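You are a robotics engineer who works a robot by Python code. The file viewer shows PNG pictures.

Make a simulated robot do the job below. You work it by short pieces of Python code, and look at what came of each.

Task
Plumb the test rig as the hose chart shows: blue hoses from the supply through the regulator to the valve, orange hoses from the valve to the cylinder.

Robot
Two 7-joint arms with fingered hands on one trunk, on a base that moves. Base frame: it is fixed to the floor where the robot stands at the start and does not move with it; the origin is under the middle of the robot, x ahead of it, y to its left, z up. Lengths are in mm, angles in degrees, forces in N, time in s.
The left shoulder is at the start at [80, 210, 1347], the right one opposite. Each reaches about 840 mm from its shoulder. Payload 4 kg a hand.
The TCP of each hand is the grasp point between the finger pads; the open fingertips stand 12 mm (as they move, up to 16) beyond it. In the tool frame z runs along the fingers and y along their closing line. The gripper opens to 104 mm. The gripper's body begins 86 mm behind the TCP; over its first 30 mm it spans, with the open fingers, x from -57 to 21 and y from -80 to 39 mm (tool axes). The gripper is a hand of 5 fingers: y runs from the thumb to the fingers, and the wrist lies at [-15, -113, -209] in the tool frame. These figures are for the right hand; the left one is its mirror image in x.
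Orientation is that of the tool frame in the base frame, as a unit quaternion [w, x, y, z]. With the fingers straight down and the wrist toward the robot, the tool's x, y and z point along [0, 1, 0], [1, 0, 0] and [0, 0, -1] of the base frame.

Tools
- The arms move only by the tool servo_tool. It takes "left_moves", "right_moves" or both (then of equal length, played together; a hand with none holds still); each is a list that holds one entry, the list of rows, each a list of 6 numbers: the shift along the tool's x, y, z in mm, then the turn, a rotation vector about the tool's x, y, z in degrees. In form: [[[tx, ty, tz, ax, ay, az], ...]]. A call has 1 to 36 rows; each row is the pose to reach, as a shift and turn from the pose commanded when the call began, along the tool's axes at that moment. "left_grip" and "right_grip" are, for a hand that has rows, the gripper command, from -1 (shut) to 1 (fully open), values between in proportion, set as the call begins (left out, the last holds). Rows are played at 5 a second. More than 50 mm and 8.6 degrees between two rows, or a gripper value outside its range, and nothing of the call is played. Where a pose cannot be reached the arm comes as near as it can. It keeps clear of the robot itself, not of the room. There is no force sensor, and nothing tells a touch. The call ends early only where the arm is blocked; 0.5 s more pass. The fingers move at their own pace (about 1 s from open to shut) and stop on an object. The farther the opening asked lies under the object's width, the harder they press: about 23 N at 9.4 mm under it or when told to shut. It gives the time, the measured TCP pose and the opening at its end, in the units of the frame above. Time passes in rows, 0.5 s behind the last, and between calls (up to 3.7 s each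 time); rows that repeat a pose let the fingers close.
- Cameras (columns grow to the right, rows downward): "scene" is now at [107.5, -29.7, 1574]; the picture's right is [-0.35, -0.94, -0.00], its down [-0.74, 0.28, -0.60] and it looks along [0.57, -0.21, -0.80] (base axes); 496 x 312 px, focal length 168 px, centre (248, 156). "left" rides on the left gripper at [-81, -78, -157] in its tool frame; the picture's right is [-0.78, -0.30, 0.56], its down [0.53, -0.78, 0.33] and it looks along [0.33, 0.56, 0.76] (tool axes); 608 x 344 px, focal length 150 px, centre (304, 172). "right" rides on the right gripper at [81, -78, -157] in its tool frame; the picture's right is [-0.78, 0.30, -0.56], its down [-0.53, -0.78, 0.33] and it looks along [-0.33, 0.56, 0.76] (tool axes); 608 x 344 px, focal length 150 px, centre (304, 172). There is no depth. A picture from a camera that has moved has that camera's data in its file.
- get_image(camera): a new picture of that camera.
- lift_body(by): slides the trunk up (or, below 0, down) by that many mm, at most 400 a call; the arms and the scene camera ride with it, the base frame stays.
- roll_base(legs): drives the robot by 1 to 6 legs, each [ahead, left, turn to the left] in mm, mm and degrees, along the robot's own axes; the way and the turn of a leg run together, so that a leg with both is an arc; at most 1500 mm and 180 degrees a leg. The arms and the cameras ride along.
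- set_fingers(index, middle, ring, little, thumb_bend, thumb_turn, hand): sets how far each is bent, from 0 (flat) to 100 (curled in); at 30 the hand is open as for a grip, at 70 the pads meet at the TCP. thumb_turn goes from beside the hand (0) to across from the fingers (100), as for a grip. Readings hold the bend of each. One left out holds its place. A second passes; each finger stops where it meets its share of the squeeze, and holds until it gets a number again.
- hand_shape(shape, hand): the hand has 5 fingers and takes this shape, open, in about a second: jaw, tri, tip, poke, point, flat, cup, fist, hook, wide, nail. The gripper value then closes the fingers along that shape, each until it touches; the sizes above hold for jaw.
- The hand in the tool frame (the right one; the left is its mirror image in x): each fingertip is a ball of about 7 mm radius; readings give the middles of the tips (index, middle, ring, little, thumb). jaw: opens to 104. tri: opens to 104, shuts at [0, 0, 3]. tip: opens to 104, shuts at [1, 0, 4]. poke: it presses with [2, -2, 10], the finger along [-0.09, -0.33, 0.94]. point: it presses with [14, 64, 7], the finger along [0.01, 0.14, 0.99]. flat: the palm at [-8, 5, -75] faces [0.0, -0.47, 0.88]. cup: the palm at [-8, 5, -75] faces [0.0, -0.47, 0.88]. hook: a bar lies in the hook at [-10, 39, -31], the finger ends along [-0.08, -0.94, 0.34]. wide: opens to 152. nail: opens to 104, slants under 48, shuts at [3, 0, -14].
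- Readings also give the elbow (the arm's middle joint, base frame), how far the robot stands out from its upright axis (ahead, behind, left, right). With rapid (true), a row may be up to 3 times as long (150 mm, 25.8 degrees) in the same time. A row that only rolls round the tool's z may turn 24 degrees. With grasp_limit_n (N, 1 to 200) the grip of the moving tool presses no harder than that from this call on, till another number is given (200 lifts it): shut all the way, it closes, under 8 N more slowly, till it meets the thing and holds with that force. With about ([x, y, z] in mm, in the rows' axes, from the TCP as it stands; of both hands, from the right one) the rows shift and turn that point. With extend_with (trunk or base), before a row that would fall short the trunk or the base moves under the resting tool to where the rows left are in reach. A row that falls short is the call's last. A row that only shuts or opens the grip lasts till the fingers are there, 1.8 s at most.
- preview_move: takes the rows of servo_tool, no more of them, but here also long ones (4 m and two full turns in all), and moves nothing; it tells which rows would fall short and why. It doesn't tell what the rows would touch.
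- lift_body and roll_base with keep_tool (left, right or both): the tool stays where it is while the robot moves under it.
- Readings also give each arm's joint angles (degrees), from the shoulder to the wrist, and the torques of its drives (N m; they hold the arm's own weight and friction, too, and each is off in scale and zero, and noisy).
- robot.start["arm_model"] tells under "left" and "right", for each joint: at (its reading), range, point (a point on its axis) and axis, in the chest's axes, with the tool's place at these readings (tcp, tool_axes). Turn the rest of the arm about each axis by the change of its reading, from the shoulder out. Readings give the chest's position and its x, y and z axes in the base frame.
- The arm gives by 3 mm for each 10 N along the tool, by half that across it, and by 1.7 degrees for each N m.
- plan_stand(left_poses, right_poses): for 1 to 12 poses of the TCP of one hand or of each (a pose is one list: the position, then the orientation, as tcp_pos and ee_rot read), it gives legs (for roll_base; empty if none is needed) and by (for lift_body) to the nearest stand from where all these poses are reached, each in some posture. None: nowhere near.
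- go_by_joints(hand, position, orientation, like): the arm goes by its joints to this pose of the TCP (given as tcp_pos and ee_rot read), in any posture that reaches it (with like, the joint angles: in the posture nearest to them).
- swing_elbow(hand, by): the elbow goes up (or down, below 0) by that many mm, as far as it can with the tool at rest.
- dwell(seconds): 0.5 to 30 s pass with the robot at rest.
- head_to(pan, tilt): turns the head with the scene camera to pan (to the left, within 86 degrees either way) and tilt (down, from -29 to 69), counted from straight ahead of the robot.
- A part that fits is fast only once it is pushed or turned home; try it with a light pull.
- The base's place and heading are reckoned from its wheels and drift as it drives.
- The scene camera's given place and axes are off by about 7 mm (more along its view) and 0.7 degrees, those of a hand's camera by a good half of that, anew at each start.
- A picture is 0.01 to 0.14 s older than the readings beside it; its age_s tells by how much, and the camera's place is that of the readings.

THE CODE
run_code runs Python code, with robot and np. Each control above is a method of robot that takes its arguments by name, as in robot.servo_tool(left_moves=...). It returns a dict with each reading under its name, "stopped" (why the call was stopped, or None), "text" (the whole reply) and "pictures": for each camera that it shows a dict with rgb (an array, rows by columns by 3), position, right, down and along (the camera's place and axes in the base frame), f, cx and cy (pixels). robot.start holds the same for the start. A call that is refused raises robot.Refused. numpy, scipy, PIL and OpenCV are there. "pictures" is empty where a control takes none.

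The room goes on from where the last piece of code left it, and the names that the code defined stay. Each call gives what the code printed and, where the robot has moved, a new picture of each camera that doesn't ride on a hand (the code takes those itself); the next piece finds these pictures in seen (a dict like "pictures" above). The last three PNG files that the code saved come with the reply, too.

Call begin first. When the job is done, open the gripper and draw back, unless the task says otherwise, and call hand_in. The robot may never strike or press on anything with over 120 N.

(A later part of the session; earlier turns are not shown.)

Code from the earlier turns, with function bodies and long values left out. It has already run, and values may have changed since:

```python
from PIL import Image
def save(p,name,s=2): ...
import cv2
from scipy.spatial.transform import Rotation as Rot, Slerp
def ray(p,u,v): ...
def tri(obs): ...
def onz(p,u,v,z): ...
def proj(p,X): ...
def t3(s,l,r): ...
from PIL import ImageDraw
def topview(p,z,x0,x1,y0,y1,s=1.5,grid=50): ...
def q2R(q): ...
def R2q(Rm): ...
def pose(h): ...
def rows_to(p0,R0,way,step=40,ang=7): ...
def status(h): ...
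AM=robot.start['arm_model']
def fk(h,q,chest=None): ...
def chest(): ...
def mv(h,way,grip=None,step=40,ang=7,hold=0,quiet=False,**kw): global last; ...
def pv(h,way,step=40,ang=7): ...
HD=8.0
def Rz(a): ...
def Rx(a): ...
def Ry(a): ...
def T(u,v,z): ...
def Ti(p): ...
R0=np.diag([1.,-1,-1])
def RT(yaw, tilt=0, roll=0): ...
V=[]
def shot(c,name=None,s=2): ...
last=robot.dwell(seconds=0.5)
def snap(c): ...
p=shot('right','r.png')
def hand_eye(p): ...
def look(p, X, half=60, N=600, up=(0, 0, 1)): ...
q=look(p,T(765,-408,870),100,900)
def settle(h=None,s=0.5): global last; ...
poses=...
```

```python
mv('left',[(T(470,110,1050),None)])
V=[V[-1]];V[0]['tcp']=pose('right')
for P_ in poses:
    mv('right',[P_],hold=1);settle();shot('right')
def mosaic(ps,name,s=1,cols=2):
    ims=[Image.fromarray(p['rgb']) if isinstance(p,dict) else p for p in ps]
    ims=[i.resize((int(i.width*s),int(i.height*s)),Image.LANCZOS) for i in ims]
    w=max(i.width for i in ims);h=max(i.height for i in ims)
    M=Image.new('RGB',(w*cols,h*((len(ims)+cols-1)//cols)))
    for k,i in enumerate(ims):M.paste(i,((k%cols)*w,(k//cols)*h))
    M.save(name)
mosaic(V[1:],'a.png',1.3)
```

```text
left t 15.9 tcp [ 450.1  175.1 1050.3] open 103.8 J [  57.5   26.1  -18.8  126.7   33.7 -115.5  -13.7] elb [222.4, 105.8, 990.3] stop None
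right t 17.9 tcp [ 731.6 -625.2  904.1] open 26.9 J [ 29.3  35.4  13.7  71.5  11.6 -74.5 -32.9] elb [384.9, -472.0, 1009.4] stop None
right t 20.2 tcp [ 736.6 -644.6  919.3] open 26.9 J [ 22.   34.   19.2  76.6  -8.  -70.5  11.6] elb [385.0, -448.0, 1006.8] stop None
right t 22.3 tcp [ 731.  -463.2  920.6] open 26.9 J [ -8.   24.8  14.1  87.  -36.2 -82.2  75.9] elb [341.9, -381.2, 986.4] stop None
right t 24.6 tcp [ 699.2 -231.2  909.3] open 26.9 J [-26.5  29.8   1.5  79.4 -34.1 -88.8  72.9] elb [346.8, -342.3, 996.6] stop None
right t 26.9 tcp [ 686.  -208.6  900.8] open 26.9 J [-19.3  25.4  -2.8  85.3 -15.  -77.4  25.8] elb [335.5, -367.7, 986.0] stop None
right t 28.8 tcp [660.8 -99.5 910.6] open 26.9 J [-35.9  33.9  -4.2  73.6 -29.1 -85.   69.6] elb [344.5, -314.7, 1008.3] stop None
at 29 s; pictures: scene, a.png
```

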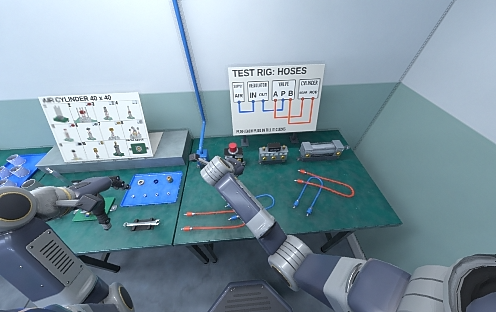

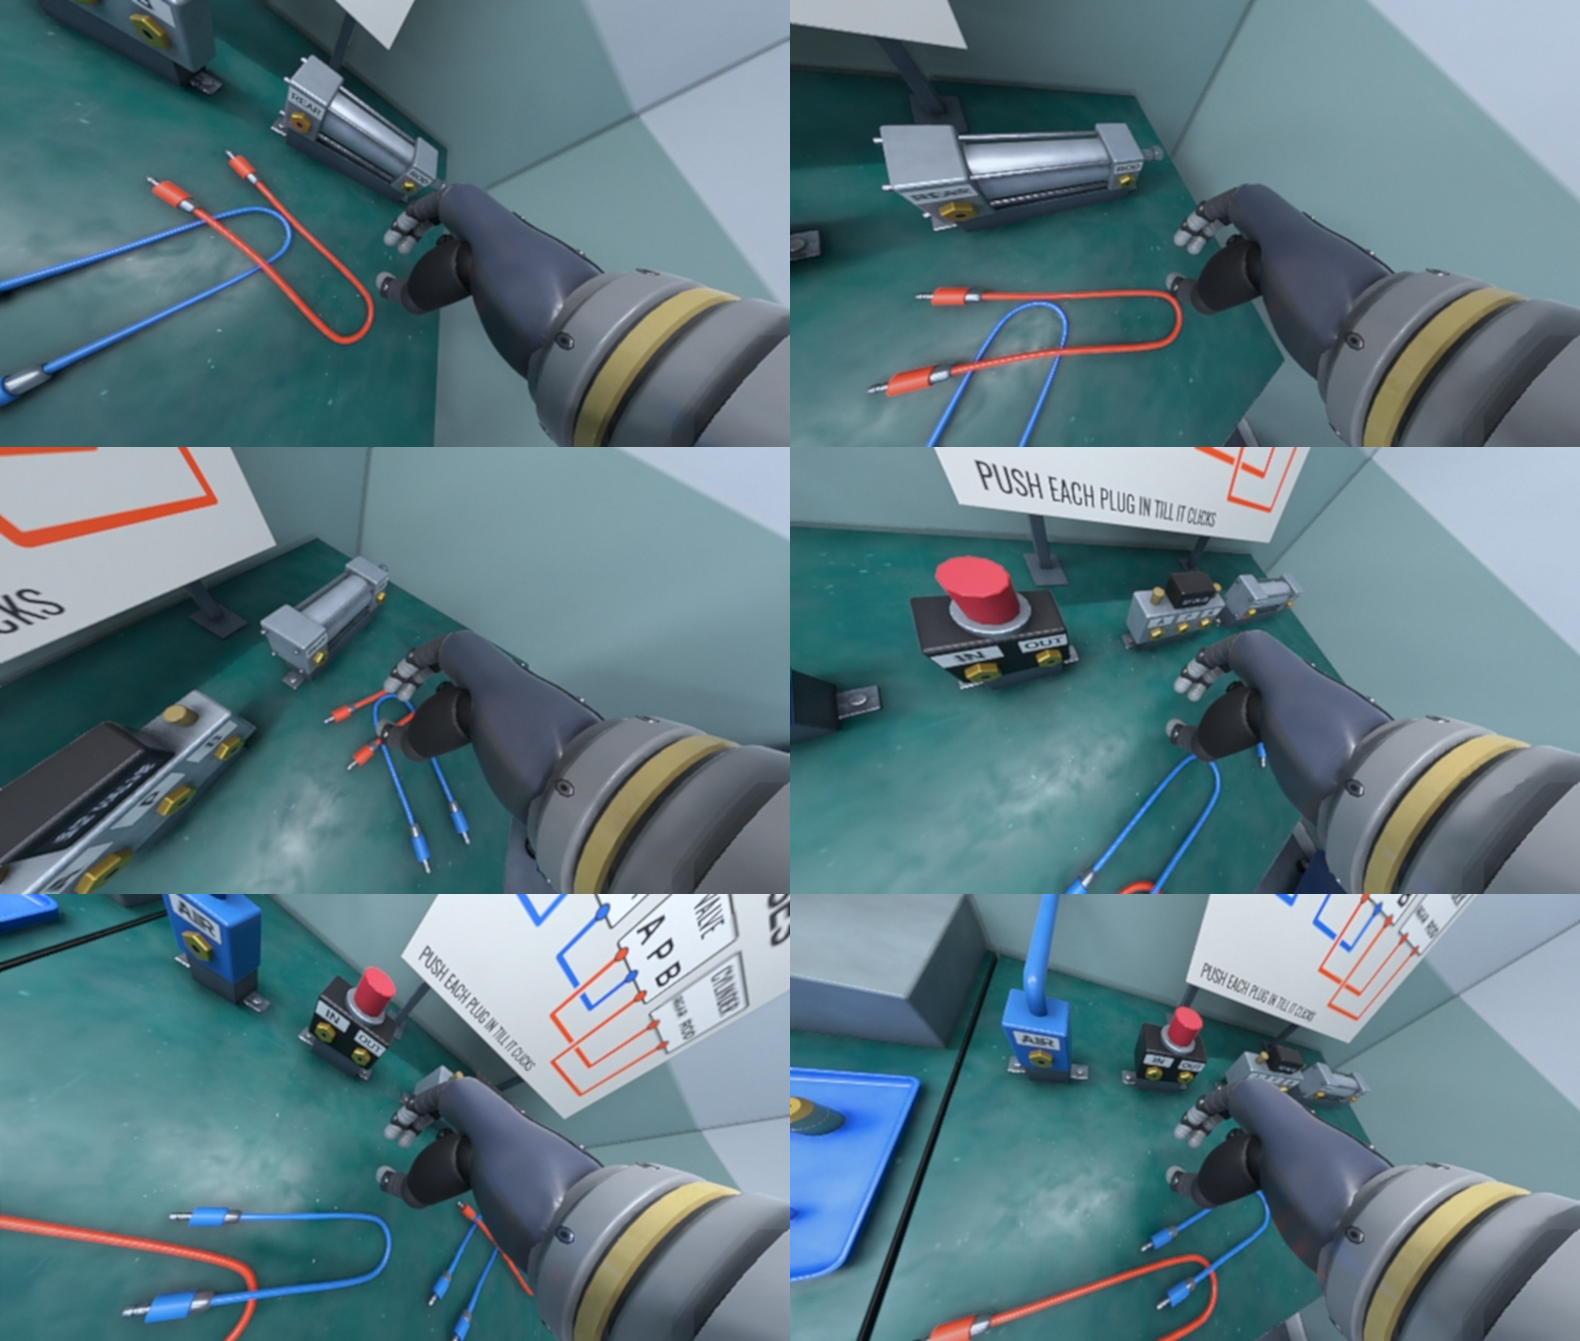

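```python
def m13(k,x,y): return (V[k],(x-790*((k-1)%2))/1.3,(y-447*((k-1)//2))/1.3)
init={'AIR':[m13(5,196,946),m13(6,1041,1058)],'IN':[m13(4,982,674),m13(5,324,1034),m13(6,1154,1075)],'OUT':[m13(4,1049,659),m13(5,360,1057),m13(6,1186,1077)],
'A':[(V[0],441/2,230/2),m13(4,1157,634)],'P':[(V[0],510/2,256/2),m13(3,177,801)],'B':[(V[0],565/2,277/2),m13(3,232,748),m13(1,146,33)],
'REAR':[m13(1,300,124),m13(2,958,214),m13(3,321,659)],'ROD':[m13(1,408,187),m13(2,1126,181),m13(3,382,596)]}
PORT={}
for k,o in init.items():
    x,e=tri(o);PORT[k]=x;print(k,Ti(x),e)
def inview(p,X,m=6):
    if (X-p['position'])@p['along']<20: return False
    u,v=proj(p,X);return m<u<2*p['cx']-m and m<v<2*p['cy']-m
tiles=[];keys=[]
for k in PORT:
    for i,p in enumerate(V):
        if inview(p,PORT[k]) and np.linalg.norm(PORT[k]-p['position'])<380:
            q=look(p,PORT[k],20,200);im=Image.fromarray(q['rgb']);d=ImageDraw.Draw(im);d.text((2,2),f'{k} {i}',fill='white');d.point([(100,100)],fill='red');tiles.append(im);keys.append((k,i,q))
mosaic(tiles,'a.png',1,7)
```

```text
AIR [765.8 -59.3 869. ] [0.6, 0.6]
IN [ 766.5 -188.1  865.7] [1.5, 0.3, 1.2]
OUT [ 766.7 -237.8  867.8] [0.2, 0.7, 0.5]
A [ 768.  -367.6  864.5] [1.4, 1.4]
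P [ 772.  -413.7  860.6] [1.8, 1.8]
B [ 768.1 -459.8  864.8] [0.8, 2.9, 2.2]
REAR [ 769.1 -588.3  864.5] [1.4, 1.1, 1.5]
ROD [ 767.6 -746.1  870.5] [2.9, 0.9, 3.2]
at 29 s; pictures: a.png
```

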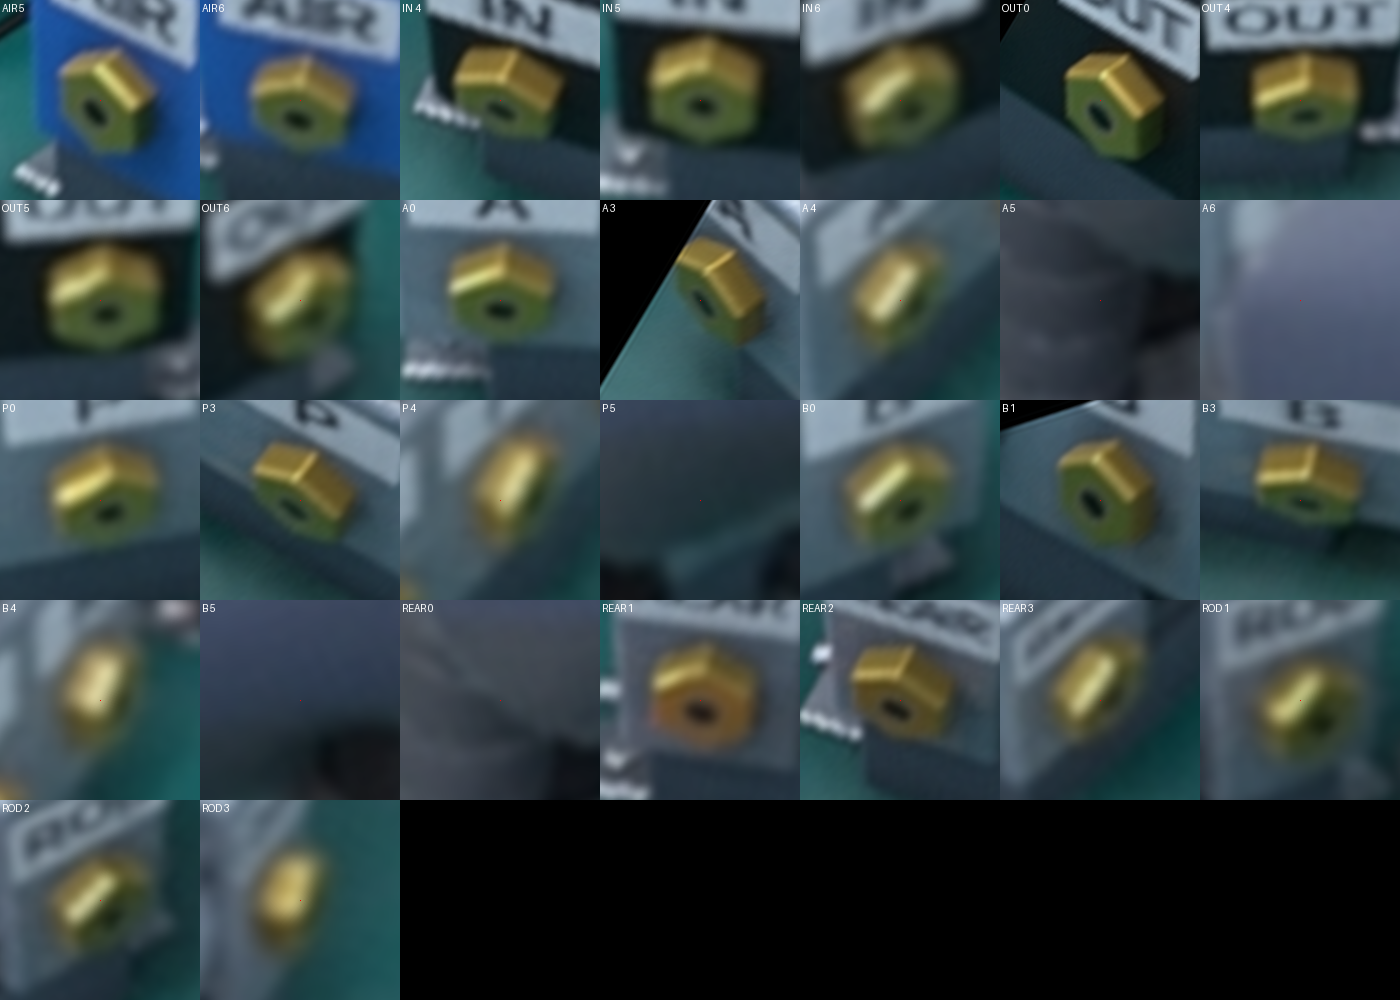

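```python
from scipy.optimize import least_squares
picks={('AIR',5):(95,112),('AIR',6):(98,119),('IN',4):(101,116),('IN',5):(102,105),('IN',6):(109,108),('OUT',0):(100,116),('OUT',4):(106,116),('OUT',5):(108,113),
('A',0):(101,111),('A',3):(102,102),('P',0):(109,112),('P',3):(93,108),('B',0):(109,110),('B',1):(93,104),('B',3):(107,115),('REAR',1):(102,112),('REAR',2):(97,111),('ROD',1):(120,119),('ROD',2):(113,113)}
OBS=[]
def back(q,p,x,y):
    o,d=ray(q,x,y);return proj(p,o+100*d)
for k,i,q in keys:
    if (k,i) in picks:
        x,y=picks[(k,i)];OBS.append((k,V[i],back(q,V[i],x+.5,y+.5)))
CAL={'right':np.zeros(6),'left':np.zeros(6),'scene':np.zeros(6)}
def corr(p,c=None):
    if c is None:c=CAL[p['cam']]
    M=np.array([p['right'],p['down'],p['along']]).T
    U,_,Vt=np.linalg.svd(M);M=U@Vt
    M2=M@Rot.from_rotvec(np.radians(c[3:])).as_matrix()
    q=dict(p);q['position']=np.array(p['position'])+M@c[:3];q['right'],q['down'],q['along']=M2.T
    return q
def ba(OBS,init,cams=('right',),show=True):
    names=sorted({o[0] for o in OBS});nc=len(cams)
    def res(x):
        cs={c:x[6*i:6*i+6] for i,c in enumerate(cams)};X=dict(zip(names,x[6*nc:].reshape(-1,3)));r=[]
        for k,p,uv in OBS:
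            q=corr(p,cs.get(p['cam']));o,d=ray(q,*uv);w=X[k]-o;D=np.linalg.norm(w)
            r+=list(np.cross(d,w)/np.hypot(0.6,D*0.003))
        for c in cs.values(): r+=list(c[:3]/3)+list(c[3:]/0.35)
        return np.array(r)
    s=least_squares(res,np.r_[np.concatenate([CAL[c] for c in cams]),np.concatenate([init[k] for k in names])],loss='soft_l1')
    C=np.linalg.inv(s.jac.T@s.jac);sd=np.sqrt(np.diag(C))
    cs={c:s.x[6*i:6*i+6] for i,c in enumerate(cams)};X=dict(zip(names,s.x[6*nc:].reshape(-1,3)))
    if show:
        for i,c in enumerate(cams):print(c,[round(float(v),2) for v in cs[c]],[round(float(v),2) for v in sd[6*i:6*i+6]])
        for j,k in enumerate(names):
            if not k.startswith('_'):print(k,Ti(X[k]),sd[6*nc+3*j:6*nc+3*j+3],[round(float(np.linalg.norm(s.fun[3*i:3*i+3])),1) for i,o in enumerate(OBS) if o[0]==k])
        print('rms',np.sqrt(np.mean(s.fun**2)*1.5))
    return cs,X
cs,X=ba(OBS,PORT)
```

```text
right [0.34, -0.43, -1.04, 0.03, 0.03, -0.18] [1.74, 1.66, 2.97, 0.28, 0.3, 0.26]
A [ 767.9 -367.3  862.3] [2.8 1.8 4.6] [0.6, 0.6]
AIR [762.1 -59.9 868.5] [2.8 2.1 4.7] [0.4, 0.4]
B [ 764.8 -460.5  865.8] [1.7 1.4 3.5] [0.7, 0.5, 1.4]
IN [ 763.2 -188.8  867.2] [2.3 1.2 4.1] [1.1, 0.8, 0.4]
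OUT [ 764.3 -238.9  866.3] [1.9 1.2 3.7] [0.2, 0.5, 0.5]
P [ 768.1 -414.1  862.5] [2.7 1.3 4.4] [0.5, 0.5]
REAR [ 766.2 -588.7  864.8] [4.3 2.4 6. ] [0.2, 0.2]
ROD [ 767.  -749.5  865.2] [5.1 2.5 6.5] [0.5, 0.5]
rms 0.43251619181455536
at 29 s; pictures: none, as the robot has not moved
```

```python
init2={'b1a':[m13(5,205,1216),m13(6,1160,1240)],'b1b':[m13(5,170,1306),m13(6,1180,1294)],'o2a':[m13(1,240,167),m13(2,950,297),m13(3,341,714)],'o2b':[m13(1,171,194),m13(2,910,381),m13(3,361,756)],
'b2a':[(V[0],530/2,593/2),m13(3,421,848),m13(5,440,1287)],'b2b':[(V[0],585/2,651/2),m13(3,460,824)]}
PL={};tiles=[];keys2=[]
for k,o in init2.items():
    x,e=tri(o);PL[k]=x;print(k,Ti(x),e)
    for p,_,_ in o:
        i=[j for j,w in enumerate(V) if w is p][0]
        q=look(p,x,40,320);im=Image.fromarray(q['rgb']);d=ImageDraw.Draw(im);d.text((2,2),f'{k} {i}',fill='white');d.point([(160,160)],fill='red');tiles.append(im);keys2.append((k,i,q))
mosaic(tiles,'a.png',1,4)
```

```text
b1a [ 560.5 -187.2  816.1] [0.3, 0.3]
b1b [ 505.6 -201.7  821.2] [0.2, 0.2]
o2a [ 712.1 -554.6  815.8] [2.4, 0.6, 1.8]
o2b [ 657.2 -523.2  812.3] [1.9, 0.7, 2.0]
b2a [ 543.3 -476.1  811.4] [0.9, 0.7, 0.6]
b2b [ 507.1 -518.8  817.2] [0.6, 0.6]
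at 29 s; pictures: a.png
```

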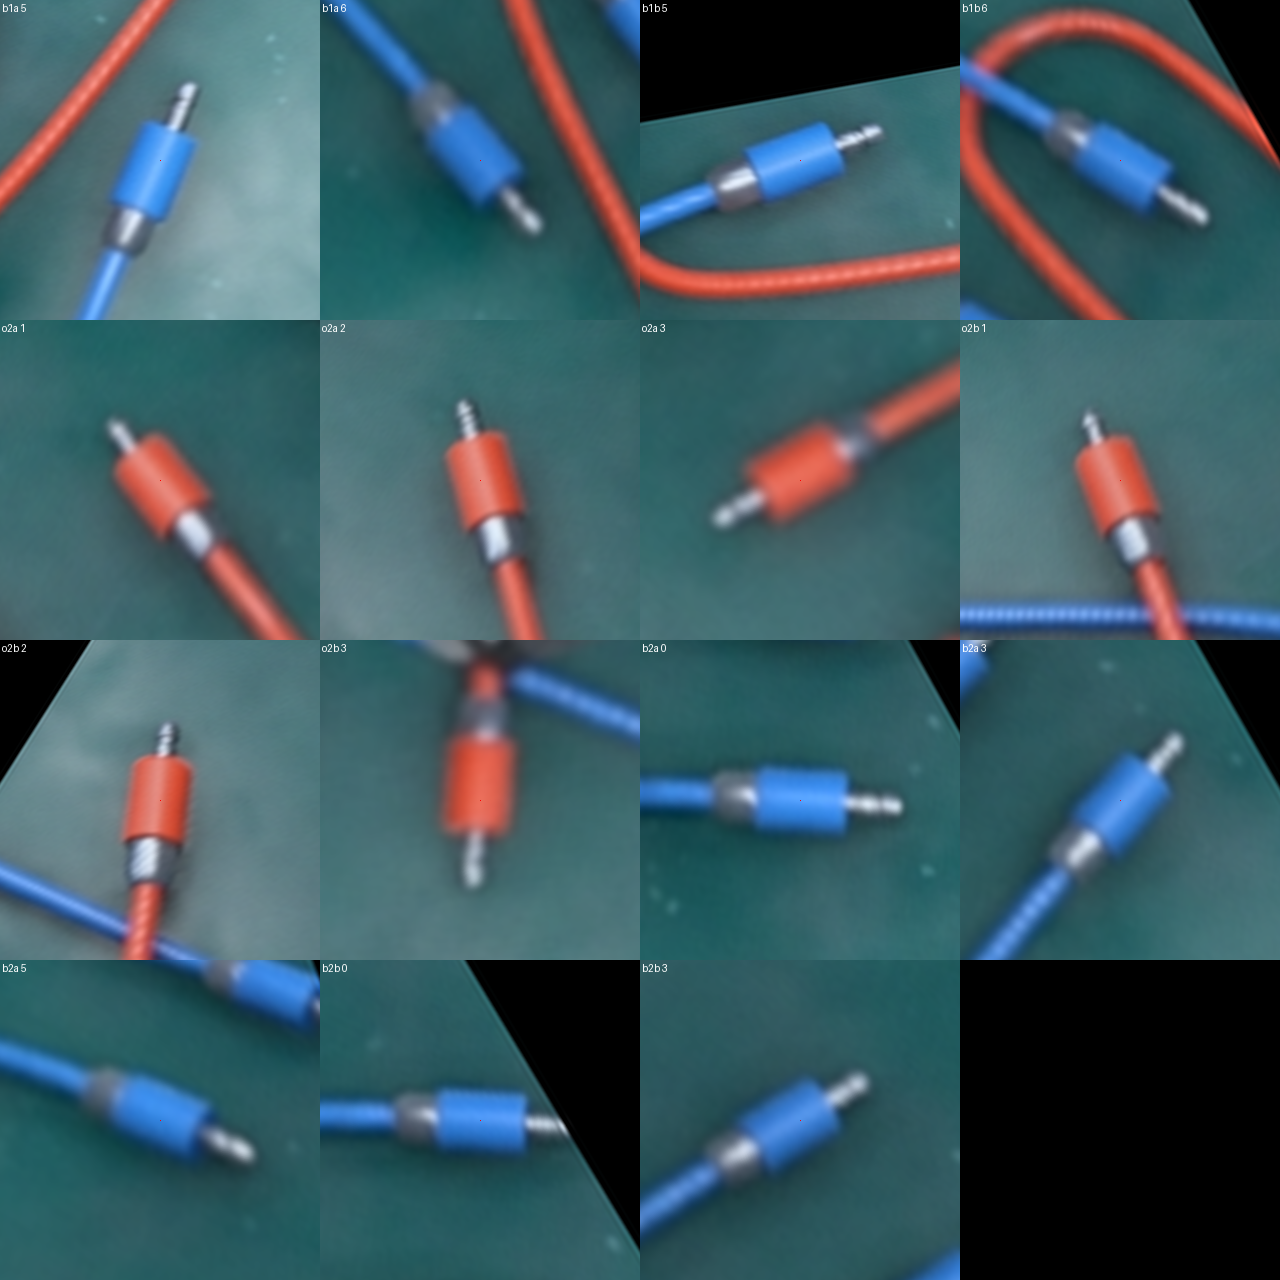

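```python
def onu(p,x,y,u):
    o,d=ray(p,x,y);o=Ti(o);d=Ti(d);return o+d*(u-o[0])/d[0]
print('knob',Ti(tri([m13(4,972,575),m13(5,377,976),m13(6,1187,1014)])[0]))
print('air top front corners',onu(*m13(6,1003,1022),772),onu(*m13(6,1067,1040),772))
print('reg top front',onu(*m13(4,925,650),772),onu(*m13(4,1066,627),772))
print('valve top front',onu(V[0],408/2,162/2,772),onu(V[0],614/2,256/2,772))
print('cyl top front',onu(*m13(2,897,190),772),onu(*m13(2,970,172),772))
print('chart corner',Ti(tri([m13(4,1270,542),m13(5,565,1117),m13(6,1347,1042),m13(3,275,544),(V[0],762/2,220/2)])[0]))
print('chart corner',Ti(tri([m13(4,960,504),m13(5,402,958),m13(6,1188,983)])[0]))
print('shelf',Ti(onz(*m13(6,950,1046),806)),Ti(onz(*m13(6,996,953),806)),Ti(onz(*m13(6,920,1079),815)))
S=shot('scene')
def tv(p,z,u0,u1,v0,v1,s=1.5,grid=50):
    q=dict(p)
    for k in('position','right','down','along'):q[k]=Ti(p[k])
    return topview(q,z,u0,u1,v0,v1,s,grid)
tv(S,812,350,1000,-950,450,1.1).save('a.png')
mosaic([tv(V[5],812,400,800,-400,100,1.5),tv(V[1],812,400,800,-850,-350,1.5)],'b.png')
```

```text
knob [ 799.9 -210.2  943.7]
air top front corners [772.  -36.3 905.5] [772.  -85.2 897. ]
reg top front [ 772.  -173.1  907.4] [ 772.  -258.   908.8]
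valve top front [ 772.  -345.4  902.1] [ 772.  -480.9  904.2]
cyl top front [ 772.  -572.3  904. ] [ 772.  -612.6  914.4]
chart corner [ 864.4 -638.2  949.2]
chart corner [ 856.8 -220.1  950.3]
shelf [817.3  44.8 806. ] [1019.7   33.6  806. ] [761.7  51.8 815. ]
at 29 s; pictures: a.png, b.png
```

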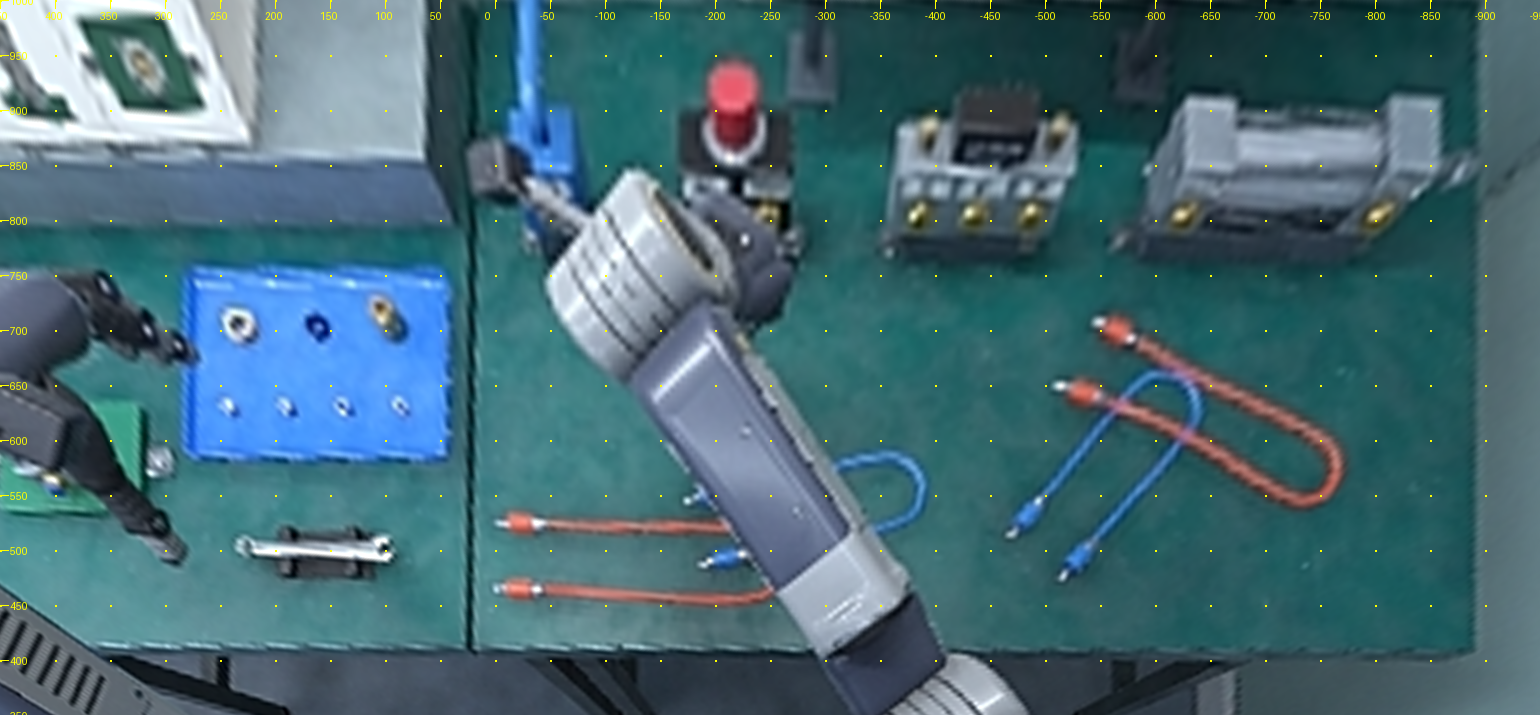

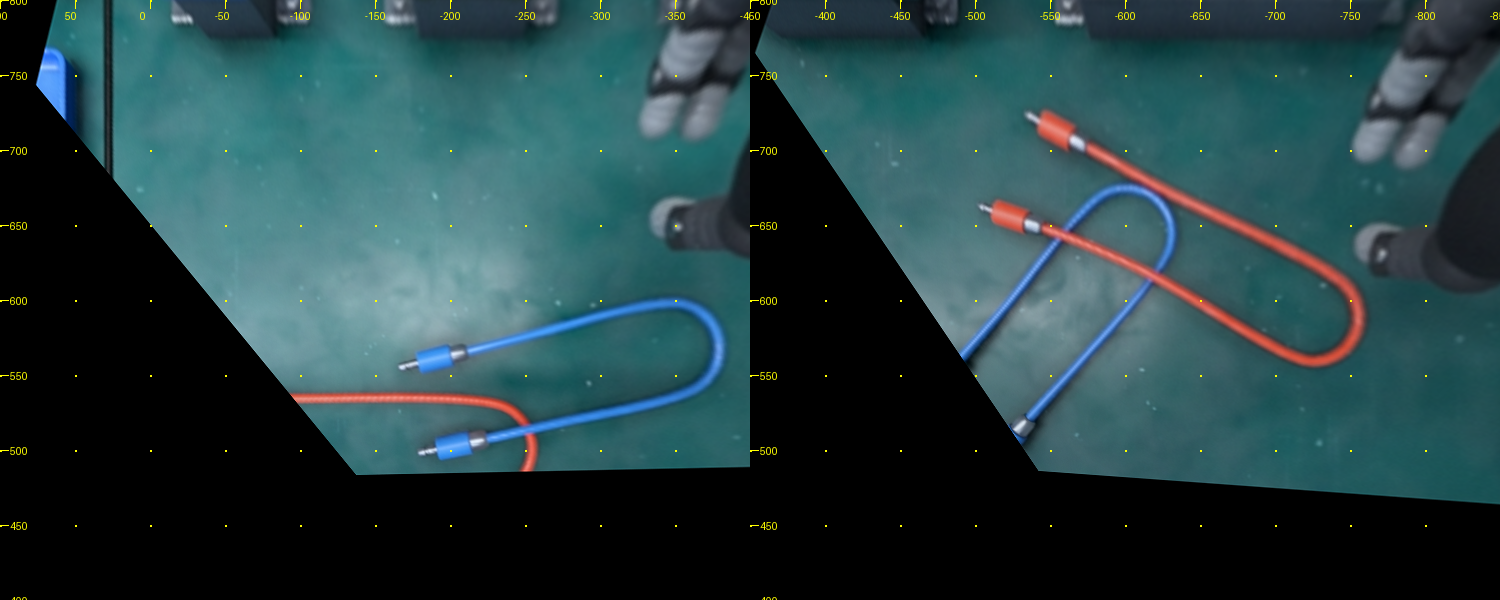

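```python
print('chart top',Ti(tri([(S,(228)*1.0,66.0),(V[5],0,0)])[0]) if False else '')
# chart lean: chart features in two views
print('chart A node',Ti(tri([m13(5,622,954),m13(6,1367,902)])[0]),'ROD node',Ti(tri([m13(5,664,1045),m13(6,1414,950)])[0]))
def fastfk_factory(h):
    m=AM[h];A=np.array(m['axis']);A/=np.linalg.norm(A,axis=1)[:,None];Pp=np.array(m['point']);at=np.array(m['at']);tcp=np.array(m['tcp']);TA=np.array(m['tool_axes']).T
    K=[np.array([[0,-a[2],a[1]],[a[2],0,-a[0]],[-a[1],a[0],0]]) for a in A];K2=[k@k for k in K];I=np.eye(3)
    def f(q):
        Rm=I;t=np.zeros(3);pts=np.zeros((7,3));th=np.radians(np.array(q)-at);s=np.sin(th);c=1-np.cos(th)
        for i in range(7):
            pts[i]=Rm@Pp[i]+t;Ri=I+s[i]*K[i]+c[i]*K2[i];t=t+Rm@(Pp[i]-Ri@Pp[i]);Rm=Rm@Ri
        return Rm@tcp+t,Rm@TA,pts
    return f
FK={h:fastfk_factory(h) for h in('left','right')}
def ik(h,p,Rm,ch,q0=None):
    c,Rc=ch;pl=Rc.T@(p-c);Rl=Rc.T@Rm;rg=np.array(AM[h]['range'])
    if q0 is None:q0=np.array([0,25,5,90,0,-80,0.])
    def res(q):
        a,b,_=FK[h](q);return np.r_[a-pl,200*Rot.from_matrix(Rl.T@b).as_rotvec(),0.01*(q-q0)]
    s=least_squares(res,np.clip(q0,rg[:,0]+4,rg[:,1]-4),bounds=(rg[:,0]+3,rg[:,1]-3))
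    return s.x,np.linalg.norm(s.fun[:6]),Rc@FK[h](s.x)[2][3]+c
def stand(u,v,z,hd=0): return T(u,v,z),Rz(HD+hd)
print(Ti(chest()[0]))
tg={'pick b':(T(505,-206,815),RT(102,10)),'AIR':(T(752,-60,865),RT(0,10)),'preAIR':(T(700,-60,865),RT(0,10)),'IN':(T(752,-189,865),RT(0,10)),'pick2':(T(690,-130,815),RT(0,10))}
for st in [(150,50,1270),(170,100,1270),(170,50,1300),(150,100,1250),(150,150,1270)]:
    print(st)
    for k,(p,Rm) in tg.items():
        q,e,el=ik('right',p,Rm,stand(*st));print('  ',k,q,round(e,1),Ti(el))
```

```text
chart top 
chart A node [ 891.5 -406.9 1092. ] ROD node [ 920.3 -601.5 1095.8]
[  99.7 -235.6 1267.1]
(150, 50, 1270)
   pick b [ 10.8 -13.4  19.  105.6  36.1 -71.3 -42.2] 0.0 [ 142.9 -136.2  982.8]
   AIR [-23.1  50.3  -3.   36.7 -34.9 -95.1 117.6] 0.0 [ 428.7  -74.1 1063.8]
   preAIR [ -26.8   39.2    0.1   55.1  -37.8 -101.9  114.5] 0.0 [ 383.1  -80.3 1025.5]
   IN [-10.7  41.1   1.5  52.1 -39.  -90.4 101.6] 0.0 [ 406.6 -124.5 1031.5]
   pick2 [-19.7  30.5   1.1  58.8 -38.5 -93.1 111.3] 0.0 [ 354.6 -113.  1001.9]
(170, 100, 1270)
   pick b [ 17.2 -10.   25.8 102.9  39.8 -79.5 -53.2] 0.0 [183.6 -79.9 978.1]
   AIR [-19.8  41.3   0.2  51.8 -38.2 -96.6 109.6] 0.0 [ 419.8  -46.8 1032.1]
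   preAIR [ -23.    31.4    1.5   67.1  -39.3 -102.   107.7] 0.0 [ 375.6  -54.1 1004.1]
   IN [ -6.6  35.7   4.4  60.7 -40.  -88.8  94.4] 0.0 [ 405.3  -89.  1015.4]
   pick2 [-15.2  23.8   2.9  68.1 -39.2 -91.3 104.7] 0.0 [346.8 -81.  988.1]
(170, 50, 1300)
   pick b [ 10.6 -17.5  19.6 102.4  39.4 -65.7 -46.9] 0.0 [ 142.5 -132.5 1019.9]
   AIR [-24.2  45.5  -2.4  39.2 -35.3 -93.7 119.6] 0.0 [ 430.4  -77.6 1076.2]
   preAIR [ -27.9   34.7    0.    56.4  -37.2 -100.1  117.5] 0.0 [ 384.2  -86.7 1042.6]
   IN [-11.4  36.2   2.   54.1 -39.2 -88.3 103.6] 0.0 [ 405.4 -126.3 1046.8]
   pick2 [-20.4  26.4   0.6  58.8 -38.  -90.6 114.6] 0.0 [ 356.1 -118.5 1023.1]
(150, 100, 1250)
   pick b [ 17.3  -5.9  24.5 103.9  37.2 -82.7 -49.6] 0.0 [183.5 -86.5 953.8]
   AIR [-18.7  46.1  -0.5  47.7 -37.7 -96.8 108.8] 0.0 [ 419.4  -44.1 1028.3]
   preAIR [ -22.    35.9    1.6   64.2  -39.7 -102.7  105.9] 0.0 [375.5 -48.5 995.9]
   IN [ -5.8  40.5   3.5  56.9 -39.7 -89.7  93.8] 0.0 [ 406.4  -89.5 1009.7]
   pick2 [-14.6  28.1   3.2  66.  -39.6 -92.5 102.8] 0.0 [347.3 -76.5 976.7]
(150, 150, 1270)
   pick b [ 23.8   1.3  28.   94.2  36.4 -86.3 -60. ] 0.0 [221.7 -46.  970.1]
   AIR [-13.6  42.4   0.6  50.  -38.5 -92.1 105. ] 0.0 [ 409.9  -14.5 1035.7]
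   preAIR [-16.6  32.    2.8  66.2 -39.9 -97.2 102. ] 0.0 [ 363.5  -17.3 1005.6]
   IN [ -0.2  39.6   4.5  54.5 -39.4 -83.3  90.8] 0.0 [ 403.7  -56.7 1027. ]
   pick2 [ -8.9  26.1   4.8  65.  -39.8 -85.7  99. ] 0.0 [340.3 -39.5 992.5]
at 29 s; pictures: none, as the robot has not moved
```

```python
mv('right',[(T(500,-480,970),RT(95,10))])
mv('left',[(T(470,20,1100),None)])
last=robot.roll_base(legs=[[0,335,0],[45,0,0]])
print(last['robot x, y, heading'],Ti(chest()[0]),last['stopped'],last['stands out'])
last=robot.head_to(pan=-20,tilt=50)
status('left');status('right');print(Ti(pose('left')[0]),Ti(pose('right')[0]))
S=shot('scene','scene.png',3)
```

```text
right t 31.5 tcp [ 557.7 -406.7  967. ] open 26.9 J [  4.7   5.4  21.1 123.6  24.4 -98.2 -17.6] elb [246.7, -410.9, 967.3] stop None
left t 32.5 tcp [ 462.1   86.5 1100.2] open 103.8 J [  64.3   49.1  -48.1  135.3   49.1 -115.8   28.4] elb [232.7, 210.6, 1060.2] stop None
[130.3, 116.2, 6.9] [ 146.3   98.6 1267.7] None [460.0, 270.0, 488.0, 356.0]
left t 37.1 tcp [ 465.3  417.7 1097.9] open 103.8 J [  64.3   48.8  -47.9  135.2   49.1 -115.7   28.3] elb [237.4, 545.6, 1061.2] stop None
right t 37.1 tcp [554.  -75.7 966.5] open 26.9 J [  4.6   5.5  21.  123.5  24.1 -98.3 -17.6] elb [243.9, -72.8, 968.5] stop None
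[ 518.9  348.9 1097.9] [ 538.1 -152.1  966.5]
at 37 s; pictures: scene, scene.png
```

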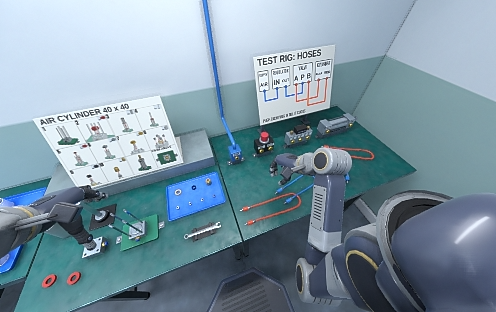

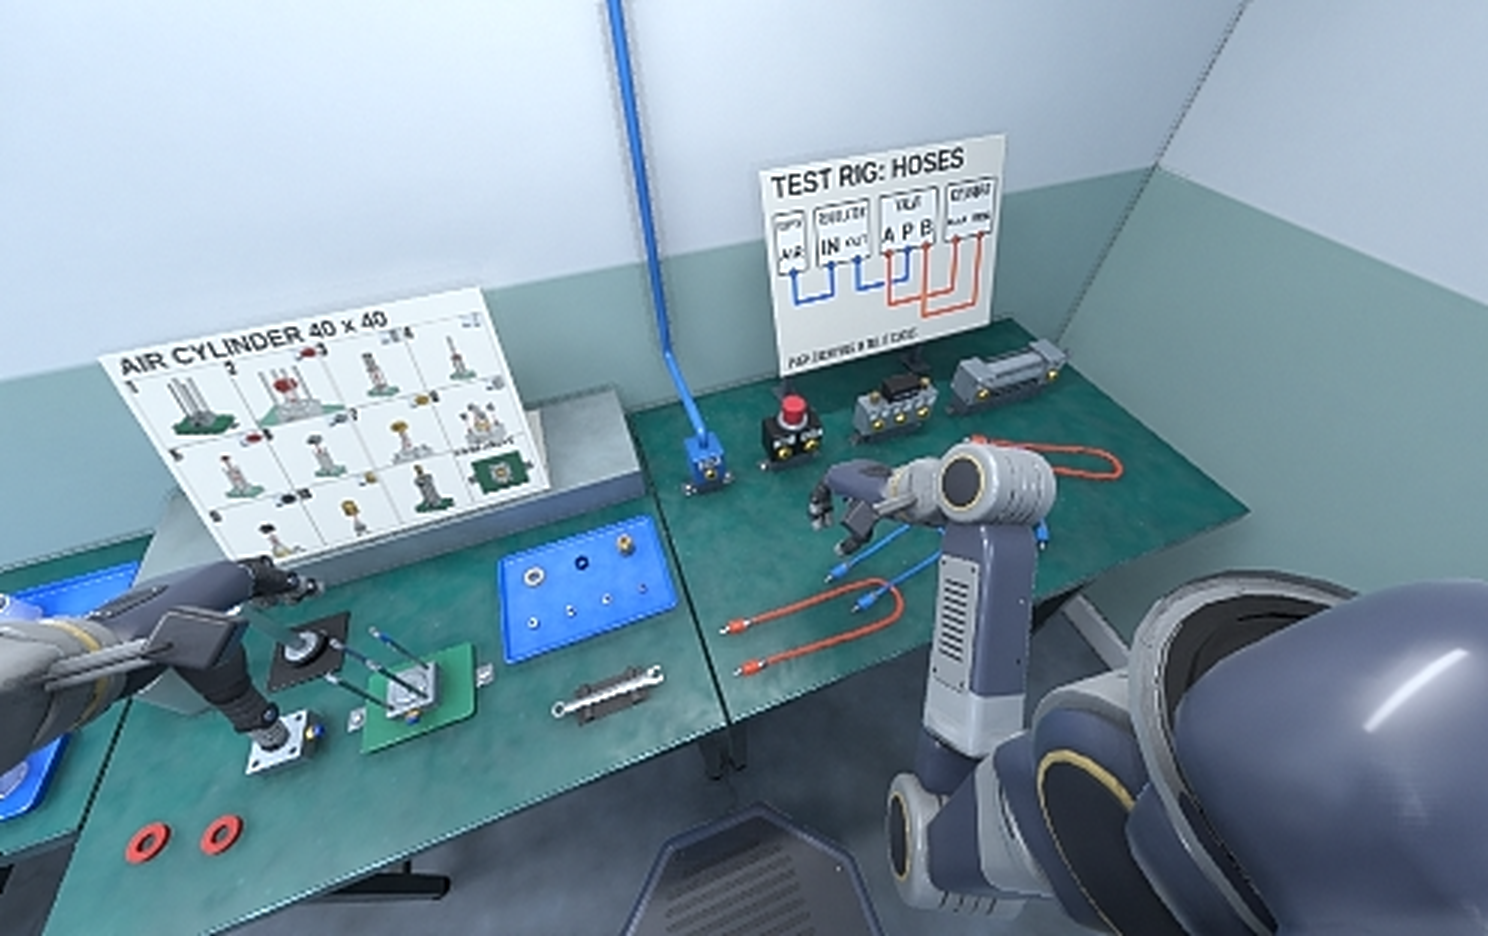

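```python
def camT(h):
    p=shot(h);V.pop();t,Rm=p['tcp'];return Rm.T@(p['position']-t),Rm.T@np.array([p['right'],p['down'],p['along']]).T
CT={h:camT(h) for h in('left','right')}
SPH=np.array([(15,0,-40,46),(15,-20,-90,48),(15,-60,-140,45),(15,-113,-209,62),(-85,-85,-168,30),(-40,-100,-185,18)],float)
SPR=np.array([(0,0,-5,25),(-15,0,-50,48),(-15,-20,-90,48),(-15,-60,-140,45),(-15,-113,-209,62),(85,-85,-168,30),(40,-100,-185,18)],float)
BOX=[((400,-900,700),(1030,1500,812)),((755,-790,800),(840,-20,915)),((770,-470,800),(830,-185,950)),((785,-75,800),(1030,-45,1400)),((855,-645,940),(950,-215,1300)),
((810,40,800),(1030,1000,890)),((800,200,880),(1030,800,1150)),((590,40,800),(770,290,850)),((480,80,800),(530,240,835)),((520,330,800),(740,700,975)),((1010,-1200,0),(1100,1500,2000))]
BOX=np.array(BOX,float)
def spheres(h,p,Rm,pts):
    s=SPH if h=='left' else SPR
    C=s[:,:3]@Rm.T+p;r=list(s[:,3]);C=list(C)
    for f in(0,.25,.5,.75): C.append(pts[3]+(pts[5]-pts[3])*f);r.append(58 if f==0 else 48)
    C.append((pts[3]+pts[1])/2);r.append(55)
    return np.array(C),np.array(r)
def boxdist(C,r):
    c=Ti(C);d=np.maximum(BOX[None,:,0]-c[:,None],c[:,None]-BOX[None,:,1])
    return np.linalg.norm(np.maximum(d,0),axis=2)+np.minimum(d.max(2),0)-r[:,None]
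def armS(h,q,ch):
    a,b,pts=FK[h](q);c,Rc=ch;p=Rc@a+c;Rm=Rc@b;pts=pts@Rc.T+c
    return p,Rm,spheres(h,p,Rm,pts)
def plan_obs(X,az,el,dist,rposes,ch=None,q0=None,tries=6,margin=25,seed=0):
    # az: direction target->camera, measured in bench frame from -u toward +v
    if ch is None:ch=chest()
    if q0 is None:q0=np.array(last['left_joint angles'])
    want=X+T(-np.cos(np.radians(az))*np.cos(np.radians(el)),np.sin(np.radians(az))*np.cos(np.radians(el)),np.sin(np.radians(el)))*dist
    RS=[armS('right',ik('right',p,Rm,ch)[0],ch)[2] for p,Rm in rposes];RC=np.vstack([a for a,b in RS]);Rr=np.concatenate([b for a,b in RS])
    rg=np.array(AM['left']['range'])
    def parts(q):
        p,Rm,(C,r)=armS('left',q,ch);cp=p+Rm@CT['left'][0];w=(Rm@CT['left'][1]).T@(X-cp)
        z=max(w[2],20);uv=np.array([304+149.6*w[0]/z,172+149.6*w[1]/z])
        db=boxdist(C,r).min(1);dr=(np.linalg.norm(C[:,None]-RC[None],axis=2)-r[:,None]-Rr[None]).min(1)
        loc=(C-ch[0])@ch[1];dt=np.hypot(loc[:-1,0],loc[:-1,1]/1.2)-r[:-1]-130
        return p,Rm,cp,uv,db,dr,dt
    def res(q):
        p,Rm,cp,uv,db,dr,dt=parts(q)
        return np.r_[(cp-want)/10,max(0,400-uv[0])/5,max(0,uv[0]-520)/5,max(0,80-uv[1])/5,max(0,uv[1]-260)/5,np.maximum(0,margin-db)/2,np.maximum(0,margin+10-dr)/2,np.maximum(0,10-dt)/3,(q-q0)/120]
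    rs=np.random.RandomState(seed);best=None
    for t in range(tries):
        qi=np.clip(q0+(rs.randn(7)*35 if t else 0),rg[:,0]+9,rg[:,1]-9)
        s=least_squares(res,qi,bounds=(rg[:,0]+8,rg[:,1]-8),max_nfev=60)
        if best is None or s.cost<best.cost:best=s
    p,Rm,cp,uv,db,dr,dt=parts(best.x)
    print('cost',round(best.cost,2),'q',best.x,'tcp',Ti(p),'cam',Ti(cp),'D',round(np.linalg.norm(cp-X)),'uv',uv,'clear',db.min().round(),dr.min().round(),dt.min().round(),'ztool',Ti(Rm[:,2])*100)
    return p,Rm,best.x
import time;t0=time.time()
o1=plan_obs(T(765,-60,865),62,22,150,[tg['AIR'],tg['preAIR']])
o2=plan_obs(T(765,-189,865),62,22,150,[tg['IN']],q0=o1[2])
o3=plan_obs(T(505,-206,815),100,25,200,[tg['pick b']],q0=o1[2])
print(time.time()-t0)
```

```text
cost 106.34 q [ 28.4  28.8 -59.6  78.4  14.2 -37.6   2.4] tcp [751.1 151.4 876.1] cam [593.8 125.6 987.8] D 281 uv [390.1  73.4] clear 20.0 32.0 119.0 ztool [ 35.5  -3.7 -93.4]
cost 38.3 q [ -5.   40.9 -52.5  51.6 -60.9 -26.1  78.8] tcp [834.6   8.4 937.2] cam [644.  -18.4 965.8] D 232 uv [521.3  75.4] clear 23.0 34.0 131.0 ztool [ 74.4  -6.2 -66.5]
cost 0.3 q [ -7.4  46.5 -80.5  40.6  25.6  19.8   9.8] tcp [ 688.1 -140.5  864.6] cam [534.3 -27.3 902.1] D 201 uv [516.   80.1] clear 25.0 118.0 151.0 ztool [ 45.4 -55.9 -69.3]
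3.8174664974212646
at 37 s; pictures: none, as the robot has not moved
```

```python
Lp=shot('left','l.png')
for sd in range(3): o1=plan_obs(T(765,-60,865),62,22,150,[tg['AIR'],tg['preAIR']],tries=10,seed=sd+1)
```

```text
cost 2.84 q [ -4.8  40.2 -29.7  34.3   4.9  24.5  -9. ] tcp [880.9  65.3 935.5] cam [687.1  73.1 918.3] D 163 uv [521.1  79.8] clear 24.0 34.0 122.0 ztool [ 85.6 -20.5 -47.5]
cost 15.14 q [  3.5  22.8 -39.7  65.7  81.4 -64.2 110.6] tcp [568.4 -73.3 906.7] cam [660.9  97.  925.5] D 198 uv [522.6  77.2] clear 24.0 33.0 74.0 ztool [  3.2 -97.6  21.5]
cost 15.14 q [ 13.7  28.  -59.5  65.7  91.7 -57.5 111.1] tcp [568.4 -73.1 906.6] cam [661.1  97.  925.5] D 198 uv [522.7  77.2] clear 24.0 33.0 108.0 ztool [  3.  -97.6  21.5]
at 37 s; pictures: l.png
```

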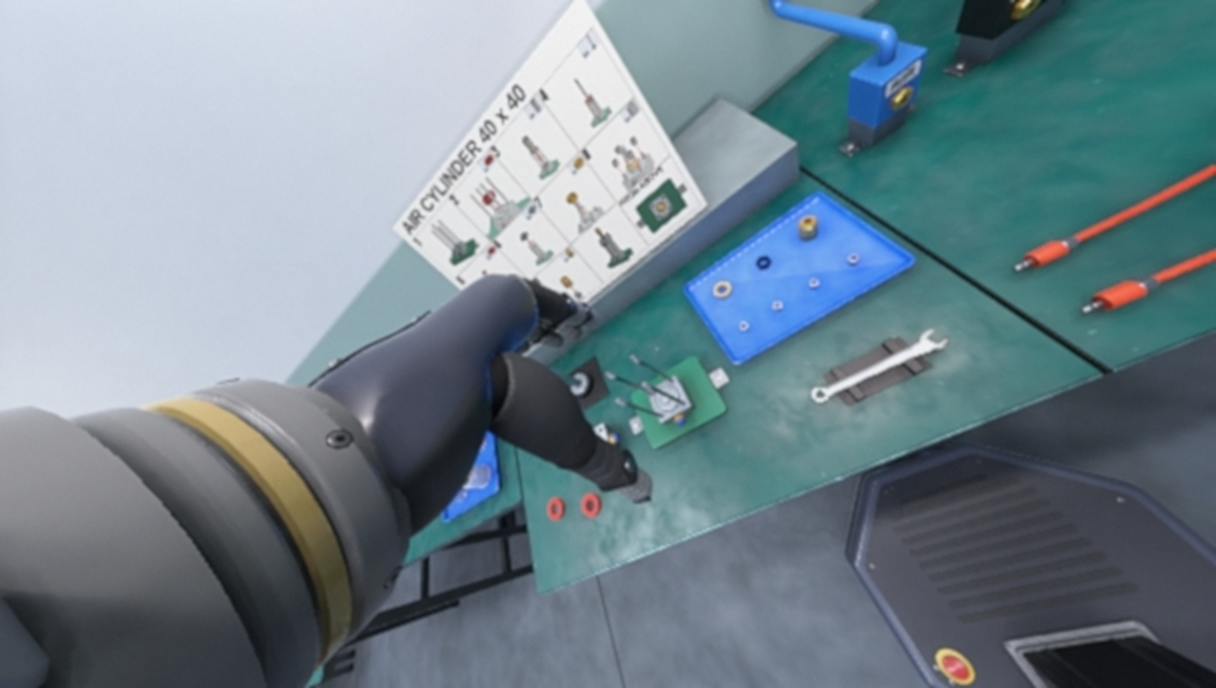

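```python
for n,a,b in [('rod1',(374,632),(634,357)),('rod3',(331,679),(620,402)),('shelf top corner',(641,469),(797,144)),('shelf back',(614,387),(722,98)),('chart br',(550,487),(706,205)),('chart tr',(481,288),(583,0)),('brass',(626,542),(808,222)),('air',(710,474),(902,97)),('pipe',(668,352),(778,7))]:
    x,e=tri([(S,a[0]/3,a[1]/3),(Lp,b[0]/2,b[1]/2)]);print(n,Ti(x),e)
```

```text
rod1 [612.2 372.5 955.8] [9.1, 9.1]
rod3 [604.8 445.1 893.1] [7.3, 7.3]
shelf top corner [817.9  37.4 861.8] [7.7, 7.7]
shelf back [1022.8   38.7  870.1] [5.1, 5.1]
chart br [820.5 181.3 876.9] [8.4, 8.4]
chart tr [ 964.5  180.2 1134.2] [4.3, 4.3]
brass [718.7  91.4 820.5] [10.1, 10.1]
air [771.1 -67.4 857.9] [8.5, 8.5]
pipe [1016.6  -71.6  925.6] [5.1, 5.1]
at 37 s; pictures: none, as the robot has not moved
```

```python
BOX[5,1,2]=875;BOX[6,0,1]=170;BOX[9,0,1]=345
last=robot.hand_shape(shape='fist',hand='left')
mv('right',[(T(505,-206,880),RT(102,10))],hold=1);settle()
h1=shot('right','r.png')
def pathcheck(h,qa,qb,n=12):
    ch=chest();oh='right' if h=='left' else 'left';RC,Rr=armS(oh,last[oh+'_joint angles'],ch)[2];out=[]
    for t in np.linspace(0,1,n):
        p,Rm,(C,r)=armS(h,np.array(qa)*(1-t)+np.array(qb)*t,ch)
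        out.append((int(boxdist(C,r).min()),int((np.linalg.norm(C[:,None]-RC[None],axis=2)-r[:,None]-Rr[None]).min())))
    print(out)
pu=o3[0]+[0,0,130]
qu,e,_=ik('left',pu,o3[1],chest(),o3[2]);print(qu,e)
pathcheck('left',last['left_joint angles'],qu)
```

```text
right t 40.0 tcp [ 529.  -135.9  879.3] open 26.9 J [ 12.7  -1.6  28.4 109.9  35.8 -91.2 -44.4] elb [209.6, -71.1, 969.2] stop None
[  3.6  55.8 -83.1  65.8  28.6  -0.6  12.7] 0.00178628678770231
[(118, 373), (119, 374), (123, 372), (113, 365), (82, 345), (59, 315), (60, 281), (79, 247), (41, 213), (24, 181), (35, 154), (62, 134)]
at 40 s; pictures: scene, r.png
```

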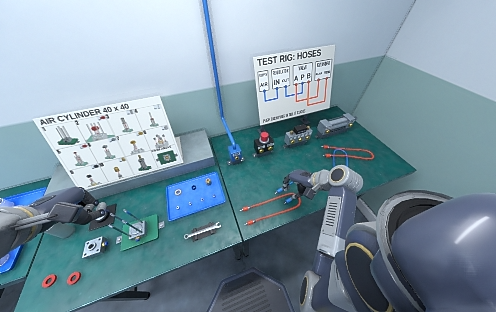

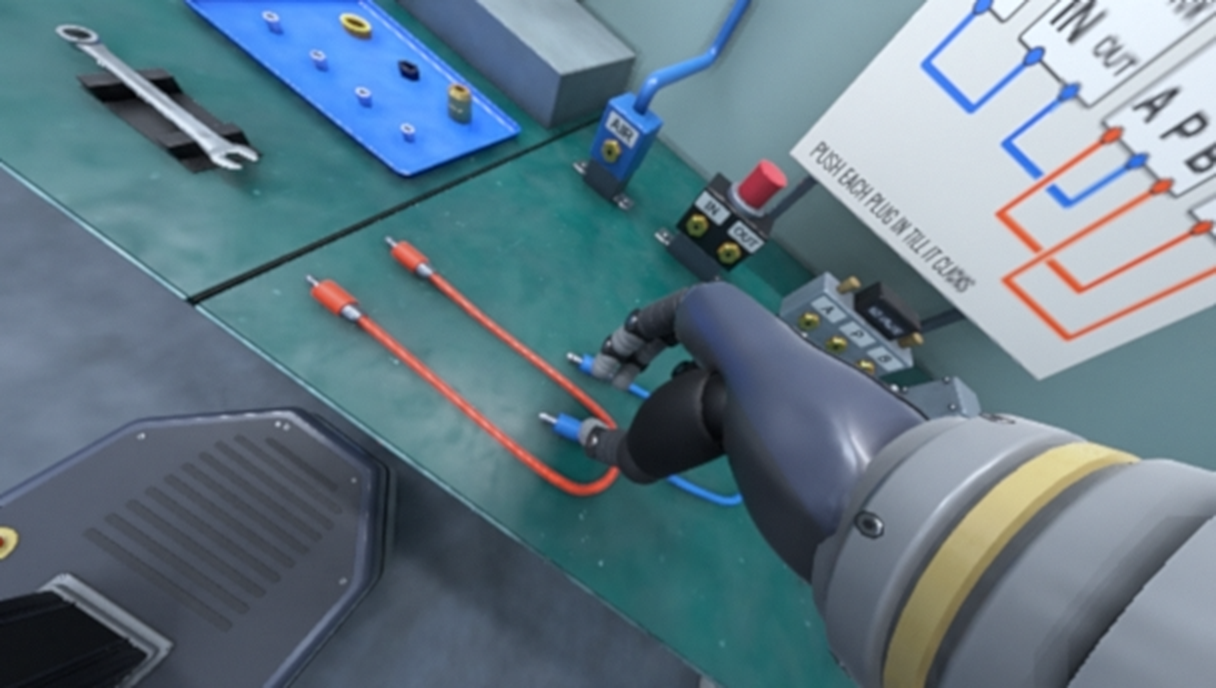

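```python
def gj(h,p,Rm,like=None):
    global last
    a=dict(hand=h,position=[float(v) for v in p],orientation=R2q(Rm))
    if like is not None:a['like']=[float(v) for v in like]
    last=robot.go_by_joints(**a);status(h)
def clear(h='left'):
    pathcheck(h,last[h+'_joint angles'],last[h+'_joint angles'],1)
pu=T(660,-100,1010)
qu,e,_=ik('left',pu,o3[1],chest(),o3[2]);print(qu,e)
pathcheck('left',last['left_joint angles'],qu)
gj('left',pu,o3[1],qu);clear()
mv('left',[(T(680,-130,930),o3[1])]);clear()
mv('left',[(o3[0]+[0,0,8],o3[1])],hold=1);clear();settle()
l1=shot('left','l.png')
```

```text
[ 15.   53.2 -86.5  79.9  27.5  -5.9  11. ] 0.0023708720834622376
[(118, 373), (118, 371), (122, 366), (128, 358), (102, 346), (81, 321), (73, 291), (86, 259), (82, 228), (62, 198), (64, 172), (71, 150)]
left t 43.6 tcp [ 666.4   -7.2 1008.5] open 96.2 J [ 15.7  52.4 -86.1  81.   29.2  -6.7   8.4] elb [392.8, 446.2, 1083.7] stop None
[(70, 150)]
left t 44.8 tcp [692.8 -34.5 931. ] open 96.2 J [  4.1  48.9 -84.   60.6  27.9   6.7   7.4] elb [399.7, 398.6, 1070.5] stop None
[(49, 119)]
left t 45.8 tcp [699.7 -45.2 870.9] open 96.2 J [ -5.4  46.7 -82.   43.6  27.9  18.5   8.1] elb [398.7, 363.3, 1060.5] stop None
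[(29, 116)]
at 46 s; pictures: scene, l.png
```

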